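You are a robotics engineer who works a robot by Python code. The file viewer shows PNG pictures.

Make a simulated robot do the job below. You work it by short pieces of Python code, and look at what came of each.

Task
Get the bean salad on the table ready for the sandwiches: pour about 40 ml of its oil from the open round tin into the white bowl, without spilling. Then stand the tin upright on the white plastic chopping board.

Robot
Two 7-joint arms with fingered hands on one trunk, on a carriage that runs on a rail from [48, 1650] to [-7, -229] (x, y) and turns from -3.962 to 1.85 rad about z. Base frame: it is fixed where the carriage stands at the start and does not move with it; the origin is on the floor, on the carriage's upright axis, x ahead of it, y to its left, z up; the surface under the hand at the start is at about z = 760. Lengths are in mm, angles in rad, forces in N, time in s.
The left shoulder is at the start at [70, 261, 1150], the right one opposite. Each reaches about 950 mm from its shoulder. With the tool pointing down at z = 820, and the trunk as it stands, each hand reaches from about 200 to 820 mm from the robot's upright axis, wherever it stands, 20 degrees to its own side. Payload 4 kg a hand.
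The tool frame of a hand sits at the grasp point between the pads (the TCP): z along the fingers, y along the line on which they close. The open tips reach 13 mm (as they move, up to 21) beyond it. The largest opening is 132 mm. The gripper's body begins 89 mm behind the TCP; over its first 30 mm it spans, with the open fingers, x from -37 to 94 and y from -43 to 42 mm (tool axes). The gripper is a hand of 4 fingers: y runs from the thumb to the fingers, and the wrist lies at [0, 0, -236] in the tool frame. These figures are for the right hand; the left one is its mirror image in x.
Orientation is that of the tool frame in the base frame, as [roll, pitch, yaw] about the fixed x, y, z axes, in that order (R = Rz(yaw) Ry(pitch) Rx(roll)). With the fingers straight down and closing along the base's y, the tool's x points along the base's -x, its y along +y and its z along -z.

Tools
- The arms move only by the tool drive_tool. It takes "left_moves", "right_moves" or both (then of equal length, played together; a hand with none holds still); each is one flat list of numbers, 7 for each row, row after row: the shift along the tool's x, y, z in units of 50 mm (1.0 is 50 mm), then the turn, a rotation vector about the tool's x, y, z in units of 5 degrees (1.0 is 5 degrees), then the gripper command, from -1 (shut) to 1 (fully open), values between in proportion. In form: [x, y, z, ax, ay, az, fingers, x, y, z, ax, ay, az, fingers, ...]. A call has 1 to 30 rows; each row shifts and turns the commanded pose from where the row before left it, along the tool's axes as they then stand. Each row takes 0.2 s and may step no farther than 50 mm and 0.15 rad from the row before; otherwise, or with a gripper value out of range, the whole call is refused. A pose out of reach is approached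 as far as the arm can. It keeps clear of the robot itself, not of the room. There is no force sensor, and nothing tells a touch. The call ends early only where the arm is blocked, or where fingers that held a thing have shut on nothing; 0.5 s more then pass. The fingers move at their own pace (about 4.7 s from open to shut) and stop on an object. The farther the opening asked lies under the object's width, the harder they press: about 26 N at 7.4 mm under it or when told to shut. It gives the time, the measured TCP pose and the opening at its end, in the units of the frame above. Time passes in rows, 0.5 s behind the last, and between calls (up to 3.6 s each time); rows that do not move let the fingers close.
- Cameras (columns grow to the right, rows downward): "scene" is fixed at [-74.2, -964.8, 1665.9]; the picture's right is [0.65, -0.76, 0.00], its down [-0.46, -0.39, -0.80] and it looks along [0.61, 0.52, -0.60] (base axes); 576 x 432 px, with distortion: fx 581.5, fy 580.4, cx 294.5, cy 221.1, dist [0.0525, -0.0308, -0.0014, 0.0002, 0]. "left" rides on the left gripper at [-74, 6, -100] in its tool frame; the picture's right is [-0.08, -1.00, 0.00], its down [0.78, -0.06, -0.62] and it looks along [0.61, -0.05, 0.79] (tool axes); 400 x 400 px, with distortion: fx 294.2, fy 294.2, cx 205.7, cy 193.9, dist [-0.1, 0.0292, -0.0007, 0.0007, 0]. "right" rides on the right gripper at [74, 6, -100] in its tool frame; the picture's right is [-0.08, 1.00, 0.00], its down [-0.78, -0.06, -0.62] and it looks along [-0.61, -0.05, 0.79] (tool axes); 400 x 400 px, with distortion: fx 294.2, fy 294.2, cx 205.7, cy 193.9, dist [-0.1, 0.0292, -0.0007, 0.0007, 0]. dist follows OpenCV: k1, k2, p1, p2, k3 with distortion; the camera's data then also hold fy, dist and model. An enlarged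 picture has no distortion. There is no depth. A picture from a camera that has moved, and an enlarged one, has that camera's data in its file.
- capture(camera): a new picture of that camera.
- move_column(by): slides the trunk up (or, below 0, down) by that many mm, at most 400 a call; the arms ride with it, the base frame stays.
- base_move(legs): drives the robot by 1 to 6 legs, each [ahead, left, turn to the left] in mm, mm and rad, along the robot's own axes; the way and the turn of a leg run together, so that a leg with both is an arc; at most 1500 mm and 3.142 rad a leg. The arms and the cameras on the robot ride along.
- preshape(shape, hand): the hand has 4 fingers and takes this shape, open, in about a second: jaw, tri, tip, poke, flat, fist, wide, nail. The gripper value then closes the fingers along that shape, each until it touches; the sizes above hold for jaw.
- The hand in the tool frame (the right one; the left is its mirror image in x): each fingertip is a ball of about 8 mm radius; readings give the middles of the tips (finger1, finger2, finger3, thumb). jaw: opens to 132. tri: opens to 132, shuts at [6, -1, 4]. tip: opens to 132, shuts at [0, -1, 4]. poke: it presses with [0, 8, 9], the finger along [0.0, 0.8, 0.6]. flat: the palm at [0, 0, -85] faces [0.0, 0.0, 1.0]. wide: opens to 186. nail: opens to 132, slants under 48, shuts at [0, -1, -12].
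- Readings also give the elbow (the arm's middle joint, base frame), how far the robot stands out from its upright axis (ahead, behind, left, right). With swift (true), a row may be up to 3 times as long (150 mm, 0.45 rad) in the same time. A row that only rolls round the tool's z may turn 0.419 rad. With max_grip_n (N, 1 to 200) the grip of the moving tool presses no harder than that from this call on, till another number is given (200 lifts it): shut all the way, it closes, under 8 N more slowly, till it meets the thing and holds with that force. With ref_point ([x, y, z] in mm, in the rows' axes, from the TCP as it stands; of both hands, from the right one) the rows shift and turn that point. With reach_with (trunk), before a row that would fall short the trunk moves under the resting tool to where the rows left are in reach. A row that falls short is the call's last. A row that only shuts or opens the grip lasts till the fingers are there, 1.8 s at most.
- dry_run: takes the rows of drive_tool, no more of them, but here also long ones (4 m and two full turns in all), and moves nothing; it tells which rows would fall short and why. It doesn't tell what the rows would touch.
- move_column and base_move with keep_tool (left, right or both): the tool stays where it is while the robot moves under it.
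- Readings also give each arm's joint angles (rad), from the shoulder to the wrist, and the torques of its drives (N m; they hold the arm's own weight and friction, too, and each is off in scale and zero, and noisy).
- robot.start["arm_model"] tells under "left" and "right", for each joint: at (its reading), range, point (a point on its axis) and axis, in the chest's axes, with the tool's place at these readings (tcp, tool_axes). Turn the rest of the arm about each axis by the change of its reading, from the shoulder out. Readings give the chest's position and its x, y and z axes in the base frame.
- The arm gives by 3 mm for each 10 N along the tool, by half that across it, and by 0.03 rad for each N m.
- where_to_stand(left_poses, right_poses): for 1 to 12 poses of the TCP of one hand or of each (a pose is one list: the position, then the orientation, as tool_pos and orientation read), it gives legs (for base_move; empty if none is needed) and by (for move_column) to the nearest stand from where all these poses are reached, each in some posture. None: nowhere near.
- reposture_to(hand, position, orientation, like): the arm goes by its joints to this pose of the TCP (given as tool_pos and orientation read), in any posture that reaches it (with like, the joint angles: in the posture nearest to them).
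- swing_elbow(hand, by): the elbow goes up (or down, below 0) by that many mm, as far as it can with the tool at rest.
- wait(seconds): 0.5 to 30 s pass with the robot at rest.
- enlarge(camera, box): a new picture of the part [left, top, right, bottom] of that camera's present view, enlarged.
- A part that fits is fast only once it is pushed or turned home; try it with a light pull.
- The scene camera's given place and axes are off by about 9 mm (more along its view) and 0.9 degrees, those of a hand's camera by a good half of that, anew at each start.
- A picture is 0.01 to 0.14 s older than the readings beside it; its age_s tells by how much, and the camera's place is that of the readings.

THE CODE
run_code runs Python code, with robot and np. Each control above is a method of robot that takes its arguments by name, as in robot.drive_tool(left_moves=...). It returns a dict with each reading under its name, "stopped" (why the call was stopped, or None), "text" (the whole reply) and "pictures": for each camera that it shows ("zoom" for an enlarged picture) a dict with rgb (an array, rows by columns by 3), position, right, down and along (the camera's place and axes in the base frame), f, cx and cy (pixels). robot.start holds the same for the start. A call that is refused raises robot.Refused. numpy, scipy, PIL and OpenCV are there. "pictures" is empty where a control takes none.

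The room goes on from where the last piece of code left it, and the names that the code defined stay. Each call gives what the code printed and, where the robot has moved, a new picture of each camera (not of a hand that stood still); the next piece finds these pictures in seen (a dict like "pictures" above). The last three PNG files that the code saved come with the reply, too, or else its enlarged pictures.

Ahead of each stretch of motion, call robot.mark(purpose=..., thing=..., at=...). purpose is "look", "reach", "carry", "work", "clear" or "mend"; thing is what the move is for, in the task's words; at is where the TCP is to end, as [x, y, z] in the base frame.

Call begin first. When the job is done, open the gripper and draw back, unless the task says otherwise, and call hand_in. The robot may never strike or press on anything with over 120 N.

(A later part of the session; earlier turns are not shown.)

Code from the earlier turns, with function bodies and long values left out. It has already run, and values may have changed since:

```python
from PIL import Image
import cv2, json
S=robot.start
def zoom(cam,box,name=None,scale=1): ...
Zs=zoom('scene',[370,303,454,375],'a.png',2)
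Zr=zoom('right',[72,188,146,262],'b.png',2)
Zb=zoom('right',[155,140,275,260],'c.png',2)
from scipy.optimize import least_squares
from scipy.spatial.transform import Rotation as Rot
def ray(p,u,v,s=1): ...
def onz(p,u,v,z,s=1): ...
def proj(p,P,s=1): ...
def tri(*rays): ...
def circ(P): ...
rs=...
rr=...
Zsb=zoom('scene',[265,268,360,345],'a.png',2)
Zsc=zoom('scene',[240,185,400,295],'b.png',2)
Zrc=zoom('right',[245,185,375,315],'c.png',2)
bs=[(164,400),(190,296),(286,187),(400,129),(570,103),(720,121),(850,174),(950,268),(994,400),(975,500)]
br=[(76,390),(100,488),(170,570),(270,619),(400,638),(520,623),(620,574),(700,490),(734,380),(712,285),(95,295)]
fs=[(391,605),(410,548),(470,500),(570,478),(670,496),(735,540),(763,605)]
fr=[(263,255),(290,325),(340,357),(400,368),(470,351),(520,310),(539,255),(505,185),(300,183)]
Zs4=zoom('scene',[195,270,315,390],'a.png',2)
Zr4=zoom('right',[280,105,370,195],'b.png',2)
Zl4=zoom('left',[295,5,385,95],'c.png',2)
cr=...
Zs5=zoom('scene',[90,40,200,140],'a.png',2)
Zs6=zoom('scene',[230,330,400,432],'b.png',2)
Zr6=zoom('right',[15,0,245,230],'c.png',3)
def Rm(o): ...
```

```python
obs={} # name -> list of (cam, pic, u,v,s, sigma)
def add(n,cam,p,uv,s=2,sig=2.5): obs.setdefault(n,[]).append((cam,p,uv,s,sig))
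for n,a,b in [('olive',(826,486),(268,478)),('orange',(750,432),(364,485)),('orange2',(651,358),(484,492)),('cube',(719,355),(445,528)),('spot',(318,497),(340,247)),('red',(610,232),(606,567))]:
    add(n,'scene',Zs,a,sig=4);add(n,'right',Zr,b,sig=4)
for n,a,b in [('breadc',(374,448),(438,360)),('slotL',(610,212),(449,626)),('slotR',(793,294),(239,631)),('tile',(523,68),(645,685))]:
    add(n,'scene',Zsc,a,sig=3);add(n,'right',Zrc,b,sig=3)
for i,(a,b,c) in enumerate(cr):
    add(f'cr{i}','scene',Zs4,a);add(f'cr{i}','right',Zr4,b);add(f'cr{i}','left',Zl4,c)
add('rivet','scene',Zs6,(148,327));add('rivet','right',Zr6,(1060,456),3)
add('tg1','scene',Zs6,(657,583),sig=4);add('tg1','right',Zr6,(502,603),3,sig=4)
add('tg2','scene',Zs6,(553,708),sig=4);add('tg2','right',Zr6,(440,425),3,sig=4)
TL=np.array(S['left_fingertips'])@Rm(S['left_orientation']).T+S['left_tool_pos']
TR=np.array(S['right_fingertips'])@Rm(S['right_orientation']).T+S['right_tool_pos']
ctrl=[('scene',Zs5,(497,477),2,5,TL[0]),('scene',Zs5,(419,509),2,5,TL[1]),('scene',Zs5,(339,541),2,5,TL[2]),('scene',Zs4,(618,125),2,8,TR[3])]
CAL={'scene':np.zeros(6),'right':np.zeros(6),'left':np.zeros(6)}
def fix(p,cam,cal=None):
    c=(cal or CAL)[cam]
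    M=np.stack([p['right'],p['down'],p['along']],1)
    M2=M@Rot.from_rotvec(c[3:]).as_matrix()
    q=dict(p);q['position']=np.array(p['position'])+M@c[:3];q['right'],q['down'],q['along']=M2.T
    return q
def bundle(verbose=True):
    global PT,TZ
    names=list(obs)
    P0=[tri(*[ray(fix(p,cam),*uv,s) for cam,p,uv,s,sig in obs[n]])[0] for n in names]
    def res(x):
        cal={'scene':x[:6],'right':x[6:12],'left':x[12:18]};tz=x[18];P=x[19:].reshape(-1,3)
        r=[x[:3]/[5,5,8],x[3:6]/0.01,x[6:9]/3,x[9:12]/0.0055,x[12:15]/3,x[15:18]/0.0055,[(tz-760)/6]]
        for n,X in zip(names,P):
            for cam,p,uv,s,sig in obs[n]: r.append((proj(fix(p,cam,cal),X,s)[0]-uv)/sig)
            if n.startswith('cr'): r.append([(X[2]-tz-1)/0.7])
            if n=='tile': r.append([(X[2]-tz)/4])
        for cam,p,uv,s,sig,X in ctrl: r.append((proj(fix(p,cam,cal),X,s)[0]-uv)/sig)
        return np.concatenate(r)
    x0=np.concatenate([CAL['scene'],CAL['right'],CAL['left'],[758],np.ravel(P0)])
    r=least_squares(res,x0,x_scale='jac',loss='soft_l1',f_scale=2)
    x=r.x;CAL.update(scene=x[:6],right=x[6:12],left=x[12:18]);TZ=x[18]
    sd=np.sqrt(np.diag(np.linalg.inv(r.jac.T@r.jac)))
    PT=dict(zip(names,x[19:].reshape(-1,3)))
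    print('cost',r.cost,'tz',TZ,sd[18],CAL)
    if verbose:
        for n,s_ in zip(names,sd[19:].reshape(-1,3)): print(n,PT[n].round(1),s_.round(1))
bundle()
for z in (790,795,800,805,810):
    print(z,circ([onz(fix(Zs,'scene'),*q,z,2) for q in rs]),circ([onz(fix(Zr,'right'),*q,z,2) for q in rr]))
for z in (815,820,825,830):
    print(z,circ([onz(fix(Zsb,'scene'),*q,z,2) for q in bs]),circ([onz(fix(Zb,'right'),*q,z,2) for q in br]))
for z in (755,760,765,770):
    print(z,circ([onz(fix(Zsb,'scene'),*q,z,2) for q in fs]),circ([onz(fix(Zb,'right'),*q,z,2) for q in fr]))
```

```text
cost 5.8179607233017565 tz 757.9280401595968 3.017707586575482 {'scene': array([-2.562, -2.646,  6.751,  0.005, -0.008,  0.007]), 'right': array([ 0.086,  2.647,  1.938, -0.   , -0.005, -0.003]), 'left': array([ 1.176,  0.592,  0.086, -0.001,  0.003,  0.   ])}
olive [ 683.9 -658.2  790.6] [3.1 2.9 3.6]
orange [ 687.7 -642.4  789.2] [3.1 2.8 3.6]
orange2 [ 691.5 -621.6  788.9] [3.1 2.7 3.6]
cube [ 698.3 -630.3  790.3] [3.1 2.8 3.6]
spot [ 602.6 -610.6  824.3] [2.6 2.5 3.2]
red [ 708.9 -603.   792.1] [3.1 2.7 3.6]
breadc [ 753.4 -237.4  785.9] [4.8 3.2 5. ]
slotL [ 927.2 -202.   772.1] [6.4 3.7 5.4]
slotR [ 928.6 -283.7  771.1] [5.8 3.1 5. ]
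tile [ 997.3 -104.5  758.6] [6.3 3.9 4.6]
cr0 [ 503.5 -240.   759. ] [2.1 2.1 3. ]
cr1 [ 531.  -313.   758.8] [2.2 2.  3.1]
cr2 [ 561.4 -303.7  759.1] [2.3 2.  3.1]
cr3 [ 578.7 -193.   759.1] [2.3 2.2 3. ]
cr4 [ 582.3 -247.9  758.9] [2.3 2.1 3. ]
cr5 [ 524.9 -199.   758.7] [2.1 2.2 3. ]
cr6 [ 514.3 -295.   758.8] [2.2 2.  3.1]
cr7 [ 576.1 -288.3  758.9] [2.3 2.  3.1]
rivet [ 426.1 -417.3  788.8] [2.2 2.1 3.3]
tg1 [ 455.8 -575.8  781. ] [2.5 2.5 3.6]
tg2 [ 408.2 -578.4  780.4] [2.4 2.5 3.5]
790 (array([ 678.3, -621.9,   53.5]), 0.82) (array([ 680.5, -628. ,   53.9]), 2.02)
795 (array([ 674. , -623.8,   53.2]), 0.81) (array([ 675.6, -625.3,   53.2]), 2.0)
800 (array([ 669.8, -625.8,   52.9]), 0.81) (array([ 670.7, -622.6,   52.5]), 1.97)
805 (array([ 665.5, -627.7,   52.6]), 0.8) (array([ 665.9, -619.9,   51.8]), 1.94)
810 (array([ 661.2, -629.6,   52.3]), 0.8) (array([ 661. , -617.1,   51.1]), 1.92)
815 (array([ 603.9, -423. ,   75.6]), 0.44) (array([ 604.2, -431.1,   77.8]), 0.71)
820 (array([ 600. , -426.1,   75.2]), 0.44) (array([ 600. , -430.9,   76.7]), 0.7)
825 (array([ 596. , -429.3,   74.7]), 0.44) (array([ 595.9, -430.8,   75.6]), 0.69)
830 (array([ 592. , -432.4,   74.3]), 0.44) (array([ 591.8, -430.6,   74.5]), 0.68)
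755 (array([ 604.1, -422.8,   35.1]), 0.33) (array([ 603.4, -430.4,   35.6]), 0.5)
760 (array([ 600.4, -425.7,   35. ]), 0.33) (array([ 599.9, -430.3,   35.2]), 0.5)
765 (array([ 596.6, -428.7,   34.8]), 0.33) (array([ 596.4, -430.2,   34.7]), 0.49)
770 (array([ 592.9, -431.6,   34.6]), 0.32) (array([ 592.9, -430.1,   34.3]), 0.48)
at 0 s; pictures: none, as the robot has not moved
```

```python
def topview(p,cam,z,xr,yr,res=0.5,name=None,grid=50):
    xs=np.arange(xr[1],xr[0],-res);ys=np.arange(yr[1],yr[0],-res)
    X,Y=np.meshgrid(xs,ys,indexing='ij')
    uv=proj(fix(p,cam),np.stack([X.ravel(),Y.ravel(),np.full(X.size,z)],1)).astype(np.float32)
    im=cv2.remap(p['rgb'],uv[:,0].reshape(X.shape),uv[:,1].reshape(X.shape),cv2.INTER_CUBIC)
    for x in range(int(np.ceil(xr[0]/grid))*grid,xr[1],grid):
        r=int((xr[1]-x)/res);cv2.line(im,(0,r),(im.shape[1],r),(255,255,0),1);cv2.putText(im,str(x),(2,r-2),0,0.45,(200,0,0),1)
    for y in range(int(np.ceil(yr[0]/grid))*grid,yr[1],grid):
        c=int((yr[1]-y)/res);cv2.line(im,(c,0),(c,im.shape[0]),(255,255,0),1);cv2.putText(im,str(y),(c+2,12),0,0.45,(200,0,0),1)
    if name: Image.fromarray(im).save(name)
    return im
Zall=zoom('scene',[220,165,576,432])
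topview(Zall,'scene',770,(350,1030),(-950,-80),0.7,'a.png')
# lid
print(tri(ray(fix(Zs,'scene'),578,592,2),ray(fix(Zr,'right'),90,312,2)))
print(tri(ray(fix(Zs,'scene'),280,170,2),ray(fix(Zr,'right'),678,497,2)))
print(tri(ray(fix(Zs,'scene'),360,684,2),ray(fix(Zr,'right'),130,165,2)))
print('mill',tri(ray(fix(Zsc,'scene'),1000,145,2),ray(fix(S['pictures']['right'],'right'),235,348)))
def overlay(p,cam,curves,name,s=2):
    im=np.array(Image.fromarray(p['rgb']).resize((p['rgb'].shape[1]*s,p['rgb'].shape[0]*s),Image.LANCZOS))
    cols=[(255,0,0),(0,255,0),(0,0,255),(255,0,255),(255,160,0),(0,200,200)]
    for i,C in enumerate(curves):
        for u,v in proj(fix(p,cam),C,s):
            if abs(u)<1e4 and abs(v)<1e4: cv2.circle(im,(int(round(u)),int(round(v))),1,cols[i%6],-1)
    Image.fromarray(im).save(name)
def ring(c,r,n=120,R=np.eye(3)):
    t=np.linspace(0,2*np.pi,n,endpoint=False);return np.array(c)+np.stack([r*np.cos(t),r*np.sin(t),0*t],1)@R.T
cs=[ring([673,-624.3,797],53),ring([673,-624.3,758],51),ring([673,-624.3,787],49)]
overlay(Zs,'scene',cs,'b.png');overlay(Zr,'right',cs,'c.png')
```

```text
(array([ 610.9, -651.9,  826.1]), [0.1, 0.1])
(array([ 654.3, -569.7,  828.8]), [0.4, 0.4])
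(array([ 579.2, -635. ,  825.3]), [3.3, 3.3])
mill (array([ 845.3, -412.3,  937.1]), [0.1, 0.1])
at 0 s; pictures: a.png, b.png, c.png
```

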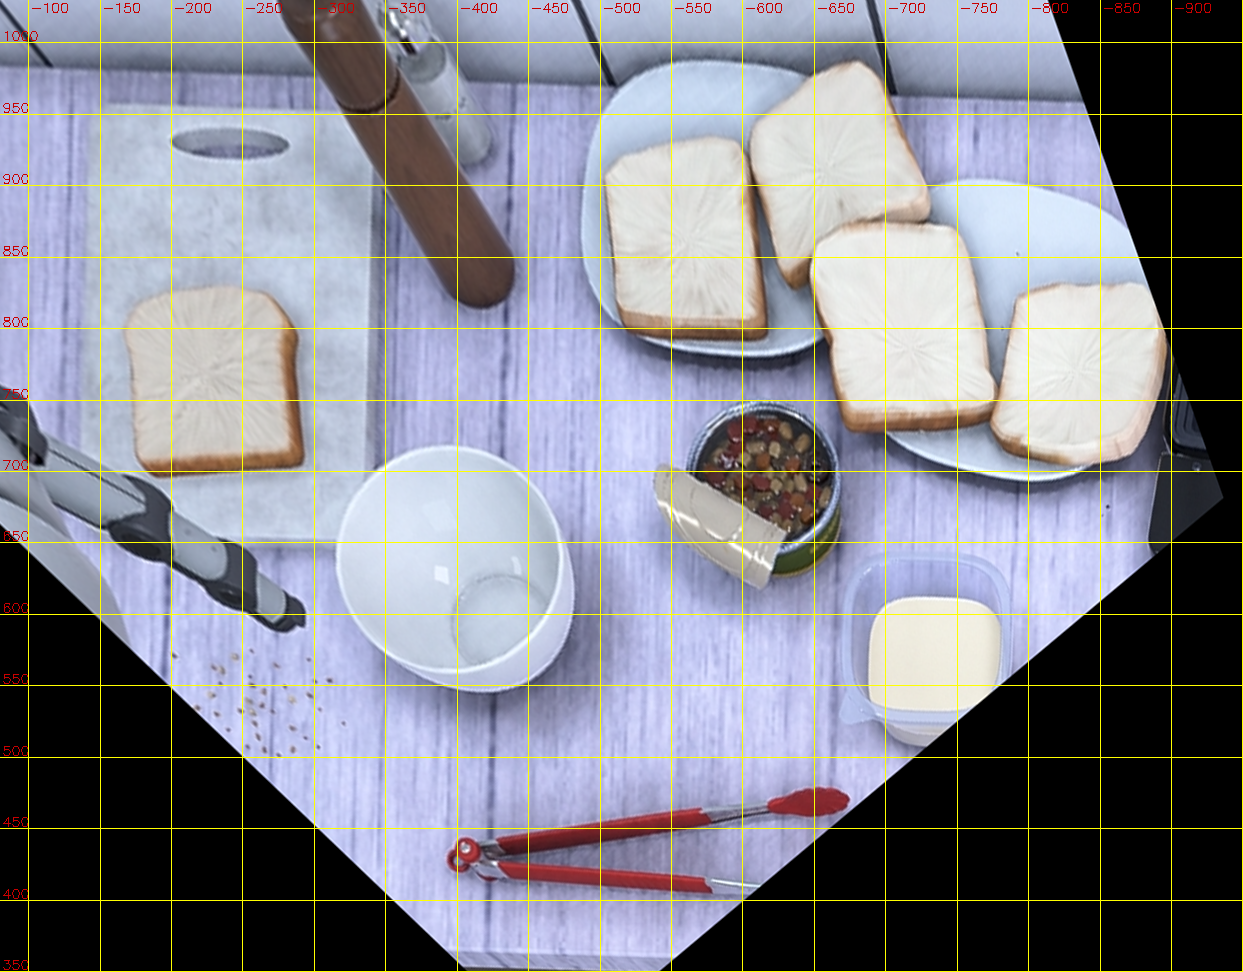

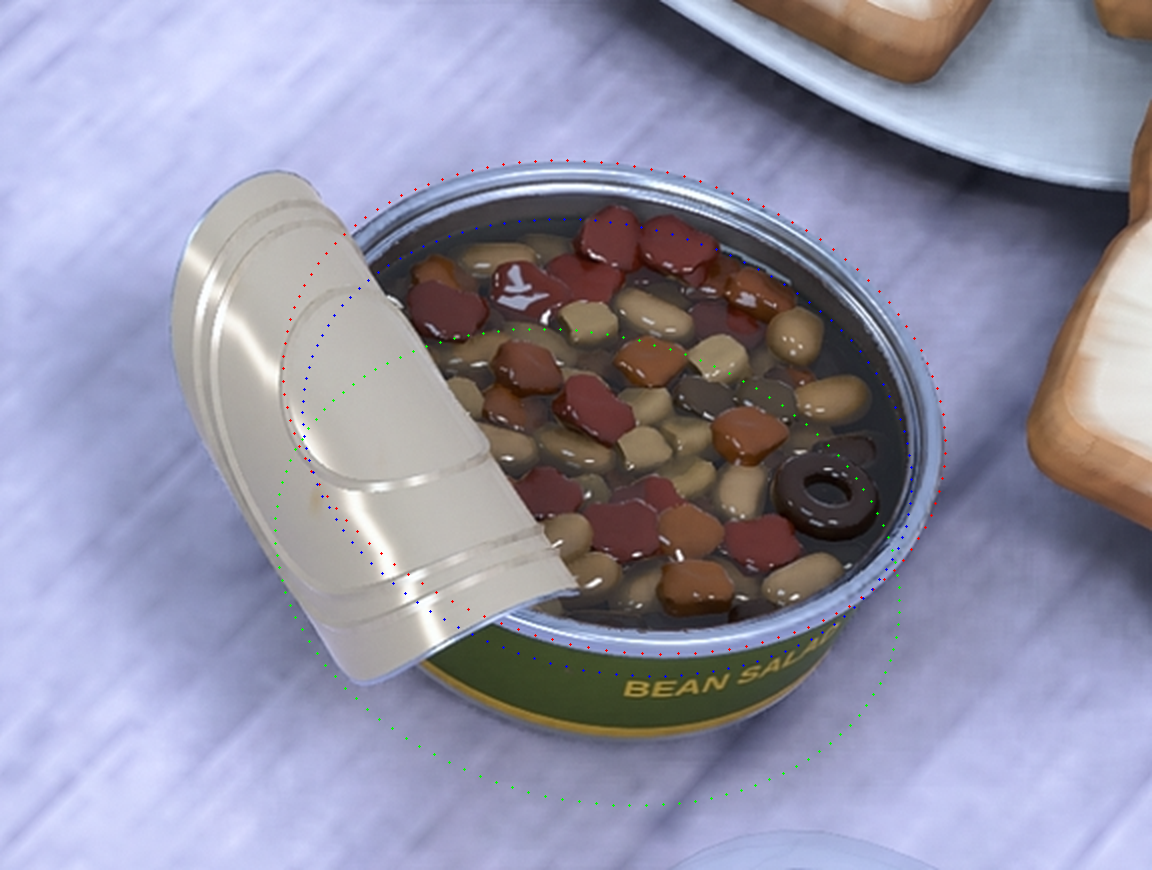

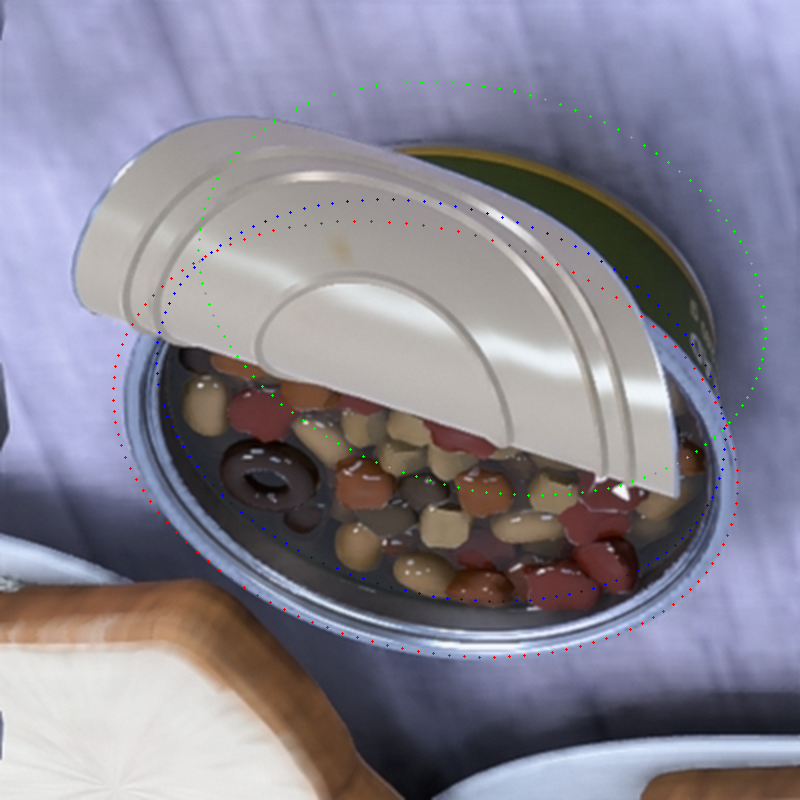

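```python
fZs,fZr=fix(Zs,'scene'),fix(Zr,'right')
bots=[(420,668),(480,706),(560,732),(640,741),(720,730),(780,700),(820,665)]
botr=[(400,144),(450,142),(520,152),(590,180),(650,221),(695,272),(716,330)]
for z in (756,758,760,762,765):
    print(z,circ([onz(fZs,*q,z,2) for q in bots]),circ([onz(fZr,*q,z,2) for q in botr]), [np.round(np.linalg.norm(onz(fZs,*q,z,2)[:2]-[673,-624]),1) for q in bots],[np.round(np.linalg.norm(onz(fZr,*q,z,2)[:2]-[673,-624]),1) for q in botr])
L=fix(S['pictures']['left'],'left')
print('back wall',onz(L,60,297,0),onz(L,290,308,0))
def toolR(az,tilt=0):
    # az: azimuth (deg) of the pour direction (= tool -x); tilt: lip down
    a=np.radians(az);d=np.array([np.cos(a),np.sin(a),0]);y=np.array([-np.sin(a),np.cos(a),0])
    R0=np.stack([-d,y,[0,0,-1]],1)
    return Rot.from_rotvec(y*np.radians(tilt)).as_matrix()@R0
def pose(p,R): return [*map(float,p),*map(float,Rot.from_matrix(R).as_euler('xyz'))]
lip=np.array([-53,0,-14.])
def pourpose(az,t,lp): 
    R=toolR(az,t);return np.array(lp)-R@lip,R
ps=[pose([673,-624,783],toolR(-28)),pose([673,-624,880],toolR(-28)),pose(*pourpose(-45,20,[585,-420,865])),pose(*pourpose(-45,55,[585,-420,845])),pose([878,-235,860],toolR(-20)),pose([878,-235,796],toolR(-20))]
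print(np.array(ps))
print(robot.where_to_stand(right_poses=ps)['text'])
zoom('scene',[0,0,240,240],'a.png',2);zoom('scene',[370,350,490,432],'b.png',2);
```

```text
756 (array([ 679.2, -622.2,   42.5]), 0.24) (array([ 680.1, -627.3,   43.2]), 0.23) [np.float64(36.7), np.float64(36.2), np.float64(35.8), np.float64(36.7), np.float64(38.3), np.float64(39.5), np.float64(41.2)] [np.float64(36.5), np.float64(35.8), np.float64(35.6), np.float64(35.7), np.float64(36.9), np.float64(39.1), np.float64(41.5)]
758 (array([ 677.6, -623. ,   42.4]), 0.24) (array([ 678.3, -626.3,   43. ]), 0.23) [np.float64(38.1), np.float64(37.8), np.float64(37.5), np.float64(38.3), np.float64(39.5), np.float64(40.4), np.float64(41.6)] [np.float64(37.9), np.float64(37.5), np.float64(37.5), np.float64(37.5), np.float64(38.3), np.float64(40.0), np.float64(41.8)]
760 (array([ 675.9, -623.7,   42.3]), 0.24) (array([ 676.5, -625.3,   42.8]), 0.23) [np.float64(39.5), np.float64(39.4), np.float64(39.3), np.float64(39.9), np.float64(40.8), np.float64(41.2), np.float64(42.1)] [np.float64(39.3), np.float64(39.2), np.float64(39.3), np.float64(39.3), np.float64(39.8), np.float64(41.0), np.float64(42.1)]
762 (array([ 674.3, -624.4,   42.2]), 0.24) (array([ 674.7, -624.3,   42.6]), 0.22) [np.float64(40.9), np.float64(41.0), np.float64(41.0), np.float64(41.5), np.float64(42.2), np.float64(42.2), np.float64(42.7)] [np.float64(40.8), np.float64(40.8), np.float64(41.1), np.float64(41.0), np.float64(41.3), np.float64(42.0), np.float64(42.6)]
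765 (array([ 671.8, -625.6,   42. ]), 0.24) (array([ 672.1, -622.8,   42.3]), 0.22) [np.float64(43.0), np.float64(43.5), np.float64(43.6), np.float64(44.0), np.float64(44.2), np.float64(43.7), np.float64(43.6)] [np.float64(43.1), np.float64(43.4), np.float64(43.9), np.float64(43.7), np.float64(43.6), np.float64(43.7), np.float64(43.4)]
back wall [-1473.669   947.517     0.   ] [-1474.18   -888.178     0.   ]
[[ 673.    -624.     783.       3.142    0.       2.653]
 [ 673.    -624.     880.       3.142    0.       2.653]
 [ 546.398 -381.398  869.971    3.142   -0.349    2.356]
 [ 555.395 -390.395  880.385    3.142   -0.96     2.356]
 [ 878.    -235.     860.       3.142    0.       2.793]
 [ 878.    -235.     796.       3.142    0.       2.793]]
legs: [[-5.0, -169.6, 0.0], [0.0, 0.0, 1.047]]
by: -100.0
at 0 s; pictures: scene, a.png, b.png
```

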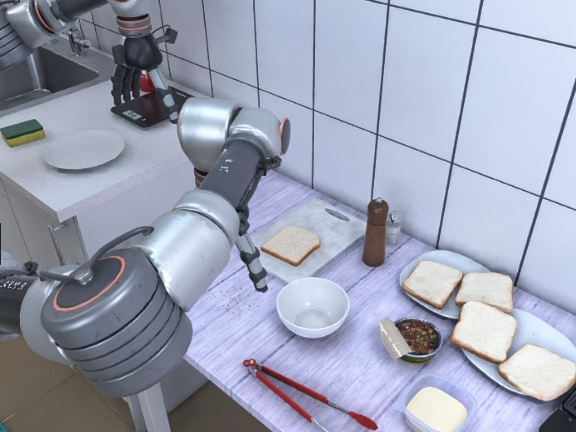

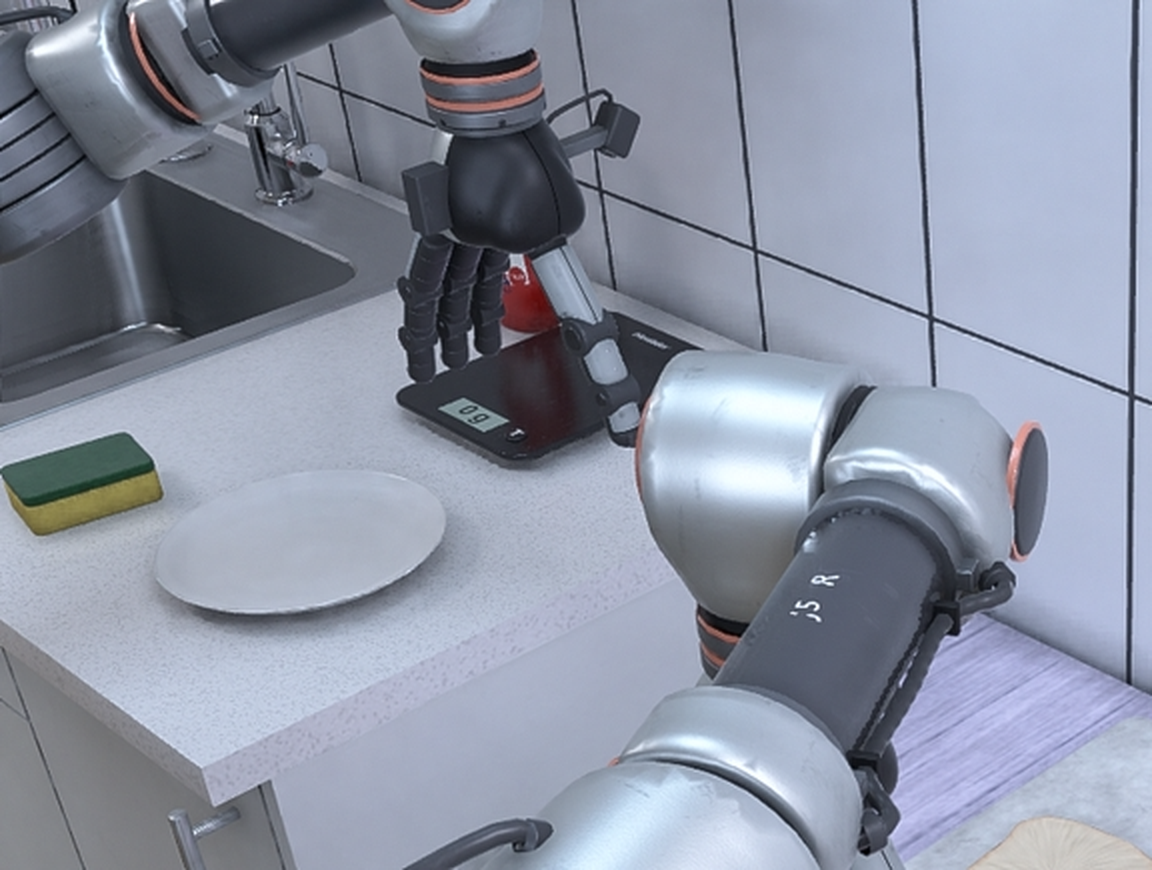

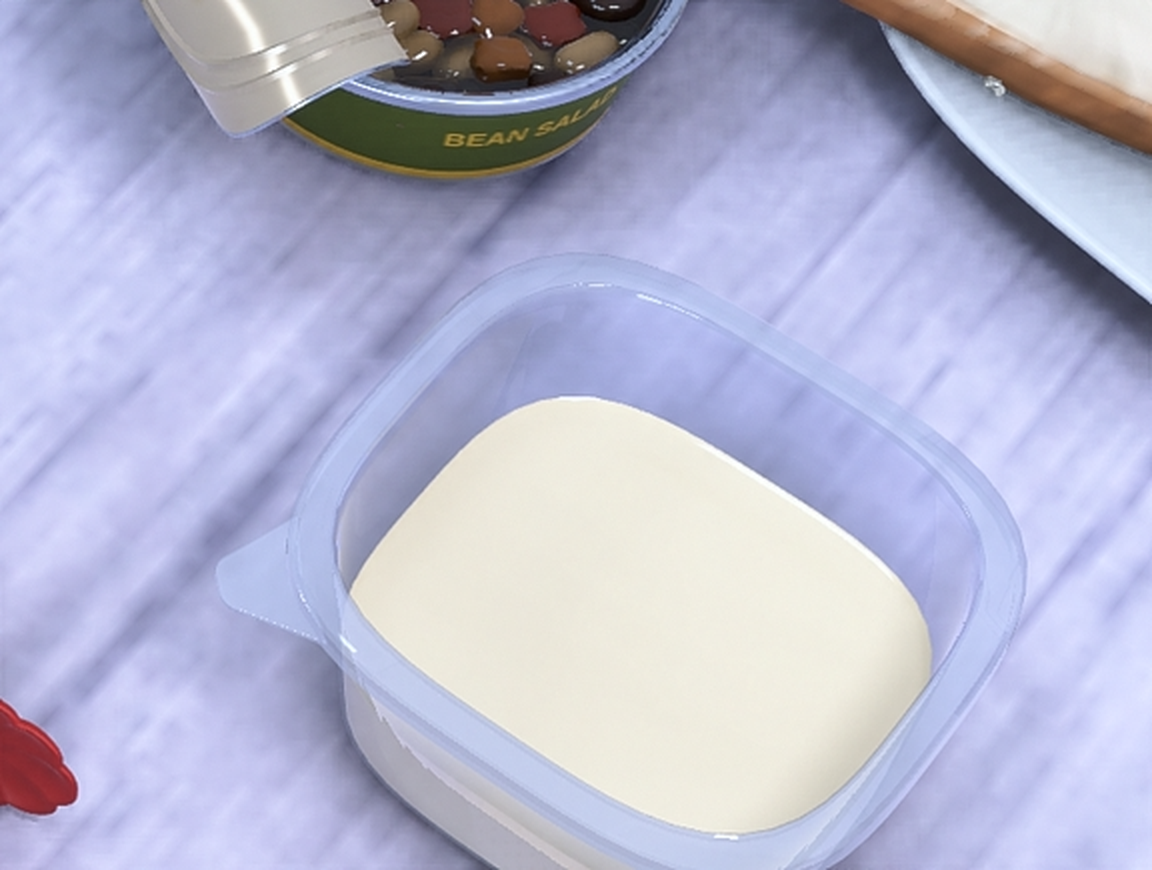

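```python
AM=S['arm_model']['right']
at=np.array(AM['at']);rng=np.array(AM['range']);PTS=np.array(AM['point']);AX=np.array(AM['axis']);AX/=np.linalg.norm(AX,axis=1)[:,None]
def fk(q):
    R=np.eye(3);t=np.zeros(3);pts=[]
    for i in range(7):
        pts.append(R@PTS[i]+t)
        Ri=Rot.from_rotvec(AX[i]*(q[i]-at[i])).as_matrix()
        t=t+R@(PTS[i]-Ri@PTS[i]);R=R@Ri
    return R@np.array(AM['tcp'])+t,R@np.array(AM['tool_axes']).T,np.array(pts)
def ik(p,R,stand,q0,w=0.3):
    Rc=Rot.from_euler('z',stand[3]).as_matrix();c=np.array(stand[:3])
    pl=Rc.T@(np.array(p)-c);Rl=Rc.T@R
    def f(q):
        a,B,_=fk(q);return np.concatenate([a-pl,300*Rot.from_matrix(Rl.T@B).as_rotvec(),w*(q-q0)])
    r=least_squares(f,np.clip(q0,rng[:,0]+.031,rng[:,1]-.031),bounds=(rng[:,0]+.03,rng[:,1]-.03))
    return r.x,np.linalg.norm(r.fun[:6]),fk(r.x)[2]@Rc.T+c
camS=fZs['position']
def segd(P,a,b):
    t=np.clip((P-a)@(b-a)/((b-a)@(b-a)),0,1);return np.linalg.norm(P-a-t*(b-a))
for stand in ([-5,-170,1150,0.8],[-5,-170,1150,1.047],[-5,-170,1050,1.047],[-6,-220,1150,0.85]):
    print(stand)
    q=at.copy()
    for s in np.linspace(0,1,8):
        st=np.array([0,0,1150,0])*(1-s)+np.array(stand)*s
        q,e,pp=ik(S['right_tool_pos'],toolR(0),st,q)
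    print(' keep',q,round(e,1),pp[3])
    for P in ps:
        q,e,pp=ik(P[:3],Rm(P[3:]),stand,q)
        arm=[pp[i]*(1-s)+pp[i+1]*s for i in range(1,6) for s in np.linspace(0,1,8)]
        print('   ',q,round(e,1),pp[3].round(),round(min(segd(a,camS,np.array([594,-431,775])) for a in arm)))
```

```text
[-5, -170, 1150, 0.8]
 keep [ 1.532  2.536 -0.941  2.44  -1.063  1.921  2.378] 0.0 [ 195.63  -672.635 1179.83 ]
    [ 1.637  2.098 -1.971  1.285 -1.505  1.233  2.041] 0.0 [ 360. -652. 1127.] 22
    [ 1.524  2.145 -1.664  1.351 -1.517  1.447  2.06 ] 0.0 [ 345. -658. 1155.] 30
    [ 1.477  2.105 -1.758  1.932 -1.27   1.373  2.903] 0.0 [ 359. -653. 1159.] 40
    [ 1.627  1.987 -2.104  1.496 -0.738  1.636  2.482] 0.0 [ 397. -636. 1127.] 46
    [ 1.749  1.115 -2.17   0.782 -1.195  1.325  2.315] 0.0 [ 593. -392. 1166.] 260
    [ 1.587  1.08  -2.157  0.723 -1.117  1.211  2.277] 0.0 [ 597. -379. 1136.] 256
[-5, -170, 1150, 1.047]
 keep [ 1.514  2.536 -0.929  2.483 -1.049  1.977  2.665] 100.7 [ 312.501 -607.847 1185.156]
    [ 1.808  2.466 -1.829  1.192 -1.704  1.404  1.868] 0.0 [ 347. -595. 1078.] 4
    [ 1.652  2.472 -1.626  1.259 -1.63   1.547  1.895] 0.0 [ 342. -603. 1126.] 28
    [ 1.645  2.533 -1.787  1.915 -1.36   1.551  2.774] 0.0 [ 319. -607. 1122.] 27
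    [ 1.854  2.409 -2.006  1.424 -0.989  1.907  2.517] 0.0 [ 368. -586. 1065.] 10
    [ 1.835  1.573 -2.024  0.958 -1.462  1.416  2.344] 0.0 [ 594. -400. 1144.] 260
    [ 1.675  1.52  -2.132  0.912 -1.274  1.217  2.304] 0.0 [ 601. -385. 1138.] 268
[-5, -170, 1050, 1.047]
 keep [ 1.369  2.536 -0.647  2.347 -0.843  1.977  2.664] 114.2 [ 311.065 -600.141 1133.695]
    [ 1.579  2.468 -1.657  1.259 -1.552  1.491  1.897] 0.0 [ 342. -604. 1045.] 26
    [ 1.426  2.473 -1.454  1.246 -1.472  1.632  1.889] 0.0 [ 342. -601. 1093.] 11
    [ 1.507  2.536 -1.517  1.933 -1.185  1.683  2.82 ] 0.0 [ 318. -608. 1070.] 8
    [ 1.669  2.405 -1.776  1.513 -0.826  1.969  2.637] 0.0 [ 366. -596. 1019.] 25
    [ 1.802  1.576 -1.635  0.962 -1.668  1.706  2.346] 0.0 [ 593. -401. 1055.] 201
    [ 1.694  1.584 -1.752  0.97  -1.539  1.522  2.352] 0.0 [ 592. -404. 1048.] 195
[-6, -220, 1150, 0.85]
 keep [ 1.517  2.425 -0.89   2.483 -0.998  1.913  2.597] 7.6 [ 260.107 -711.249 1183.965]
    [ 1.582  2.136 -1.952  1.399 -1.511  1.203  2.162] 0.0 [ 369. -689. 1136.] 25
    [ 1.478  2.191 -1.657  1.464 -1.499  1.416  2.175] 0.0 [ 352. -695. 1165.] 30
    [ 1.241  2.081 -1.646  1.993 -1.197  1.21   2.972] 0.0 [ 395. -675. 1198.] 74
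    [ 1.404  1.977 -2.008  1.597 -0.627  1.484  2.471] 0.0 [ 422. -664. 1157.] 68
    [ 1.725  1.112 -2.12   0.781 -1.224  1.336  2.379] 0.0 [ 603. -410. 1163.] 240
    [ 1.567  1.076 -2.108  0.722 -1.149  1.222  2.341] 0.0 [ 605. -397. 1133.] 236
at 0 s; pictures: none, as the robot has not moved
```

```python
for stand in ([0,0,1150,0.8],[-1,-50,1150,0.78],[-2,-90,1150,0.78]):
    print(stand)
    q=at.copy()
    for s in np.linspace(0,1,8):
        st=np.array([0,0,1150,0])*(1-s)+np.array(stand)*s
        q,e,pp=ik(S['right_tool_pos'],toolR(0),st,q)
    print(' keep',q,round(e,1),pp[3])
    for P in ps:
        q,e,pp=ik(P[:3],Rm(P[3:]),stand,q)
        arm=[pp[i]*(1-s)+pp[i+1]*s for i in range(1,6) for s in np.linspace(0,1,8)]
        print('   ',q,round(e,1),pp[3].round(),round(min(segd(a,camS,np.array([594,-431,775])) for a in arm)))
import inspect
for f in ('base_move','drive_tool','dry_run','mark','preshape'):
    try: print(f,inspect.signature(getattr(robot,f)),getattr(robot,f).__doc__)
    except Exception as e: print(f,e)
```

```text
[0, 0, 1150, 0.8]
 keep [ 1.468  2.536 -1.136  1.987 -1.34   1.977  1.875] 105.7 [ 205.021 -501.771 1192.697]
    [ 2.007  2.074 -1.938  0.618 -1.707  1.415  1.452] 0.0 [ 386. -466. 1075.] 60
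    [ 1.755  2.08  -1.626  0.719 -1.709  1.573  1.501] 0.0 [ 375. -478. 1120.] 95
    [ 1.719  2.348 -1.774  1.627 -1.411  1.703  2.456] 0.0 [ 278. -501. 1108.] 85
    [ 1.643  2.048 -2.127  1.04  -0.865  1.977  2.097] 0.0 [ 381. -475. 1123.] 98
    [ 1.765  1.395 -2.08   0.775 -1.317  1.375  2.067] 0.0 [ 561. -317. 1153.] 313
    [ 1.562  1.347 -2.103  0.722 -1.149  1.222  2.02 ] 0.0 [ 568. -302. 1133.] 313
[-1, -50, 1150, 0.78]
 keep [ 1.509  2.536 -1.067  2.186 -1.251  1.977  2.069] 69.4 [ 192.013 -556.549 1183.088]
    [ 1.893  2.101 -1.979  0.892 -1.617  1.371  1.668] 0.0 [ 361. -532. 1086.] 39
    [ 1.702  2.113 -1.663  0.972 -1.638  1.55   1.702] 0.0 [ 352. -540. 1125.] 66
    [ 1.656  2.27  -1.797  1.743 -1.352  1.6    2.603] 0.0 [ 294. -554. 1125.] 64
    [ 1.837  2.07  -2.132  1.198 -0.942  1.958  2.314] 0.0 [ 368. -530. 1093.] 56
    [ 1.774  1.291 -2.135  0.798 -1.268  1.35   2.157] 0.0 [ 571. -345. 1159.] 300
    [ 1.588  1.25  -2.137  0.744 -1.144  1.214  2.114] 0.0 [ 577. -331. 1136.] 298
[-2, -90, 1150, 0.78]
 keep [ 1.537  2.536 -1.02   2.294 -1.184  1.977  2.189] 43.5 [ 189.736 -596.954 1176.273]
    [ 1.82   2.111 -1.984  1.049 -1.584  1.336  1.805] 0.0 [ 354. -576. 1097.] 25
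    [ 1.661  2.131 -1.671  1.121 -1.604  1.529  1.833] 0.0 [ 344. -582. 1131.] 44
    [ 1.615  2.218 -1.801  1.818 -1.324  1.531  2.71 ] 0.0 [ 311. -591. 1134.] 45
    [ 1.784  2.048 -2.137  1.314 -0.87   1.852  2.389] 0.0 [ 373. -569. 1102.] 44
    [ 1.769  1.228 -2.151  0.805 -1.244  1.339  2.219] 0.0 [ 579. -364. 1163.] 288
    [ 1.593  1.189 -2.146  0.75  -1.14   1.21   2.178] 0.0 [ 584. -350. 1137.] 285
base_move (**given) None
drive_tool (**given) None
dry_run (**given) None
mark (**given) None
preshape (**given) None
at 0 s; pictures: none, as the robot has not moved
```

```python
from scipy.spatial.transform import Slerp
ST=S
def cur(): return np.array(ST['right_tool_pos'],float),Rm(ST['right_orientation'])
def rows_of(path,p=None,R=None):
    if p is None: p,R=cur()
    out=[]
    for p2,R2,g in path:
        out+= [*(R.T@(np.array(p2)-p)/50),*(Rot.from_matrix(R.T@R2).as_rotvec()/np.radians(5)),g]
        p,R=np.array(p2),R2
    return [float(x) for x in out]
def ease(n):
    t=np.arange(1,n+1)/n;return (1-np.cos(np.pi*t))/2
def bez(cp,s):
    cp=[np.array(c,float) for c in cp]
    while len(cp)>1: cp=[a*(1-s)+b*s for a,b in zip(cp,cp[1:])]
    return cp[0]
def path_to(p1,R1,g,n,via=(),p=None,R=None):
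    if p is None: p,R=cur()
    sl=Slerp([0,1],Rot.from_matrix([R,R1]))
    return [(bez([p,*via,p1],s),sl(s).as_matrix(),g) for s in ease(n)]
def show(r):
    global ST
    ST=r
    for k in ('stopped','time','right_tool_pos','right_orientation','right_finger_gap','right_fingertips','right_joint angles','right_joint torques','right_elbow','robot x, y, heading','chest position'): print(k,r.get(k))
def go(path,**kw):
    r=robot.drive_tool(right_moves=rows_of(path),**kw);show(r);return r
tgt=[612,-592,905]
pa=path_to(tgt,toolR(-28),1,12)
d=robot.dry_run(right_moves=rows_of(pa));print(d['text'])
stand=[-2,-70,1150,0.77]
q=at.copy()
for p_,R_,_ in pa: q,e,pp=ik(p_,R_,[0,0,1150,0],q)
print(q,e,pp[3])
for s in np.linspace(0,1,8):
    q,e,pp=ik(tgt,toolR(-28),np.array([0,0,1150,0])*(1-s)+np.array(stand)*s,q)
print(q,e,pp[3])
```

```text
every row is in reach
right fingertips at the last pose, as now bent (base frame): [[628.0, -516.0, 900.0], [648.0, -527.0, 900.0], [669.0, -537.0, 900.0], [578.0, -658.0, 901.0]]
[-1.073  2.247  0.402  0.943 -0.827  1.202  1.777] 4.2360672558405765e-05 [ 297.025 -543.906 1240.668]
[ 0.633  2.288 -1.705  1.456 -0.696  0.907  1.632] 0.00013380204145129325 [ 343.169 -518.509 1325.981]
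at 0 s; pictures: scene
```

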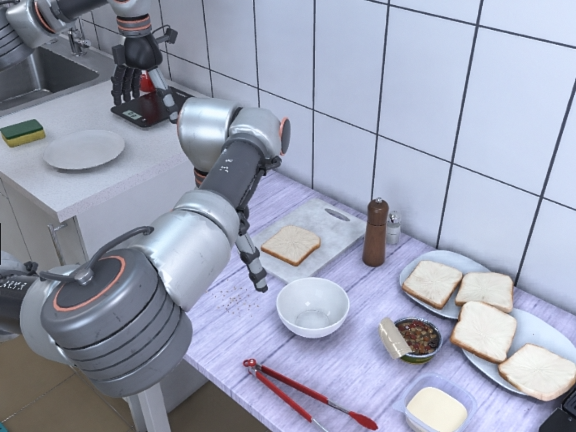

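```python
Zbowl0=zoom('scene',[265,272,361,344])
robot.mark(purpose='reach',thing='open round tin',at=[673,-624,783])
r=go(pa)
Zr1=zoom('right',[100,100,300,300],'a.png',2)
R1pic=r['pictures']['right']
r=robot.base_move(legs=[[-2,-70,0.77]],keep_tool='right');show(r);print(r['text'])
```

```text
stopped None
time 2.9
right_tool_pos [614.8, -593.6, 906.1]
right_orientation [3.141, 0.001, 2.654]
right_finger_gap 131.9
right_fingertips [[22.9, 74.1, 5.0], [0.1, 74.4, 4.7], [-22.5, 74.1, 4.9], [-0.2, -74.9, 4.0]]
right_joint angles [-1.073, 2.264, 0.37, 0.927, -0.789, 1.197, 1.758]
right_joint torques [29.55, 10.43, 7.03, -4.65, 0.46, -0.06, 0.01]
right_elbow [302.3, -539.2, 1242.3]
robot x, y, heading [2.1, -2.4, 0.001]
chest position [-1.0, 0.4, 1150.1]
Traceback (most recent call last):
  File "code12", line 5, in <module>
    R1pic=r['pictures']['right']
          ~~~~~~~~~~~~~^^^^^^^^^
KeyError: 'right'
at 3 s; pictures: scene, right, a.png
```

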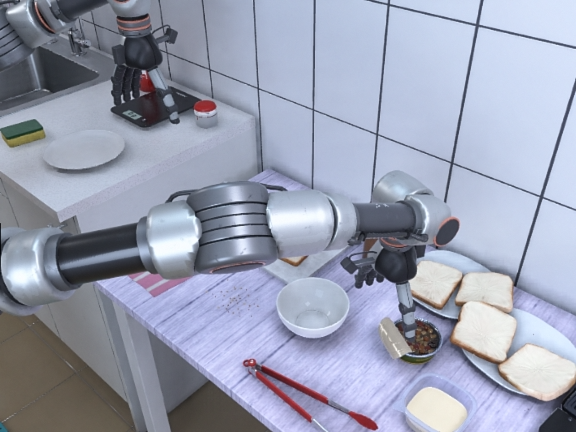

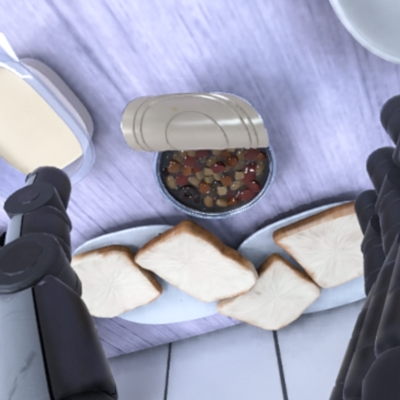

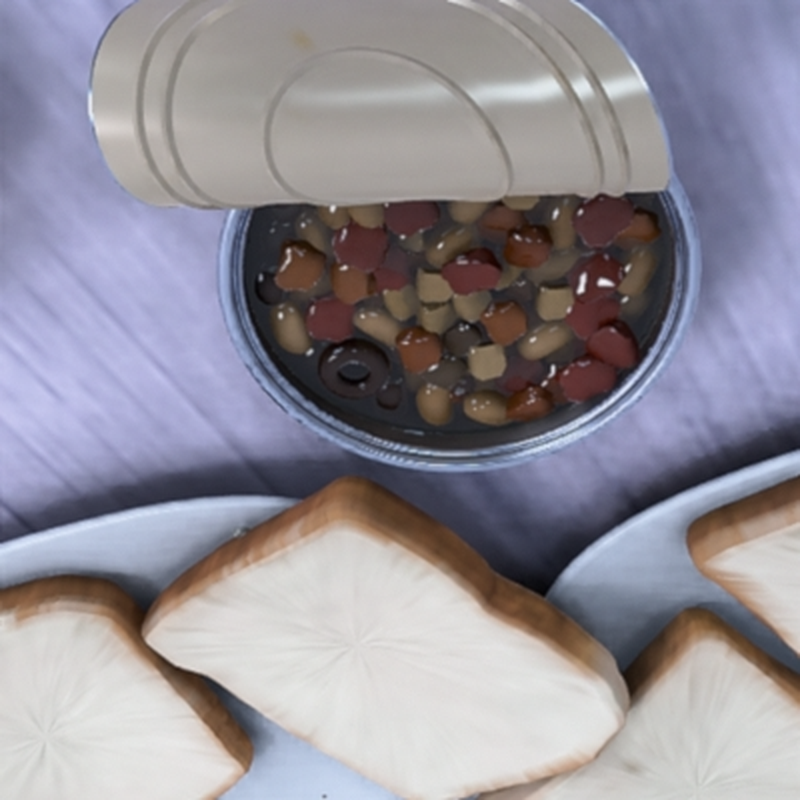

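```python
for n,b in [('olive',(352,366)),('orange',(419,347)),('orange2',(504,320)),('cube',(487,360)),('spot',(301,40)),('red',(613,344))]:
    add(n,'right',Zr1,b,sig=3.5)
bundle()
rr1=[(222,222),(219,280),(240,345),(290,408),(360,452),(455,472),(540,459),(610,424),(670,361),(700,285),(695,215)]
for z in (793,796,799,802):
    print(z,circ([onz(fix(Zs,'scene'),*q,z,2) for q in rs]),circ([onz(fix(Zr,'right'),*q,z,2) for q in rr]),circ([onz(fix(Zr1,'right'),*q,z,2) for q in rr1]))
Zr2=zoom('right',[145,100,285,240],'a.png',3)
Zs7=zoom('scene',[335,240,455,350],'b.png',2)
Zr1full=seen['right']
topview(Zr1full,'right',797,(540,800),(-780,-480),0.3,'c.png',grid=20);
```

```text
cost 6.77080288600357 tz 756.8713683254996 2.753639654860919 {'scene': array([-3.104, -3.146,  2.753,  0.005, -0.006,  0.006]), 'right': array([-0.512,  1.979,  1.602, -0.002, -0.007, -0.004]), 'left': array([ 1.512,  0.364, -0.211, -0.001,  0.003,  0.   ])}
olive [ 684.8 -660.5  790.3] [2.1 1.4 3.3]
orange [ 688.9 -644.6  788.8] [2.1 1.4 3.3]
orange2 [ 692.8 -623.8  788.5] [2.2 1.4 3.4]
cube [ 699.7 -632.5  789.9] [2.2 1.4 3.4]
spot [ 603.8 -612.6  823.7] [1.8 1.3 2.9]
red [ 710.2 -605.1  791.6] [2.3 1.3 3.4]
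breadc [ 754.9 -238.2  784.8] [4.5 2.9 4.8]
slotL [ 929.3 -202.8  771.2] [5.8 3.2 5.2]
slotR [ 930.8 -284.8  770.2] [5.2 2.5 4.8]
tile [ 999.6 -105.1  757.6] [5.6 3.4 4.4]
cr0 [ 503.9 -241.1  757.9] [1.8 1.7 2.8]
cr1 [ 531.5 -314.1  757.8] [1.9 1.5 2.8]
cr2 [ 562.1 -304.9  758.1] [2.  1.5 2.8]
cr3 [ 579.3 -193.9  758. ] [2.  1.8 2.8]
cr4 [ 583.  -248.9  757.8] [2.  1.7 2.8]
cr5 [ 525.3 -200.   757.6] [1.9 1.8 2.7]
cr6 [ 514.8 -296.1  757.7] [1.9 1.6 2.8]
cr7 [ 576.8 -289.5  757.9] [2.  1.6 2.8]
rivet [ 426.3 -418.7  787.8] [1.7 1.5 3.1]
tg1 [ 456.2 -577.7  780.2] [1.9 1.6 3.4]
tg2 [ 408.4 -580.2  779.5] [1.7 1.6 3.3]
793 (array([ 676.6, -625.4,   53.5]), 0.83) (array([ 678.3, -628.3,   53.7]), 2.09) (array([ 678.6, -627.2,   53.2]), 0.93)
796 (array([ 674. , -626.6,   53.3]), 0.82) (array([ 675.4, -626.7,   53.3]), 2.07) (array([ 676.8, -626.2,   52.5]), 0.91)
799 (array([ 671.4, -627.7,   53.1]), 0.82) (array([ 672.5, -625.1,   52.8]), 2.05) (array([ 675. , -625.2,   51.7]), 0.9)
802 (array([ 668.8, -628.9,   52.9]), 0.82) (array([ 669.5, -623.4,   52.4]), 2.04) (array([ 673.3, -624.1,   51. ]), 0.89)
at 3 s; pictures: a.png, b.png, c.png
```

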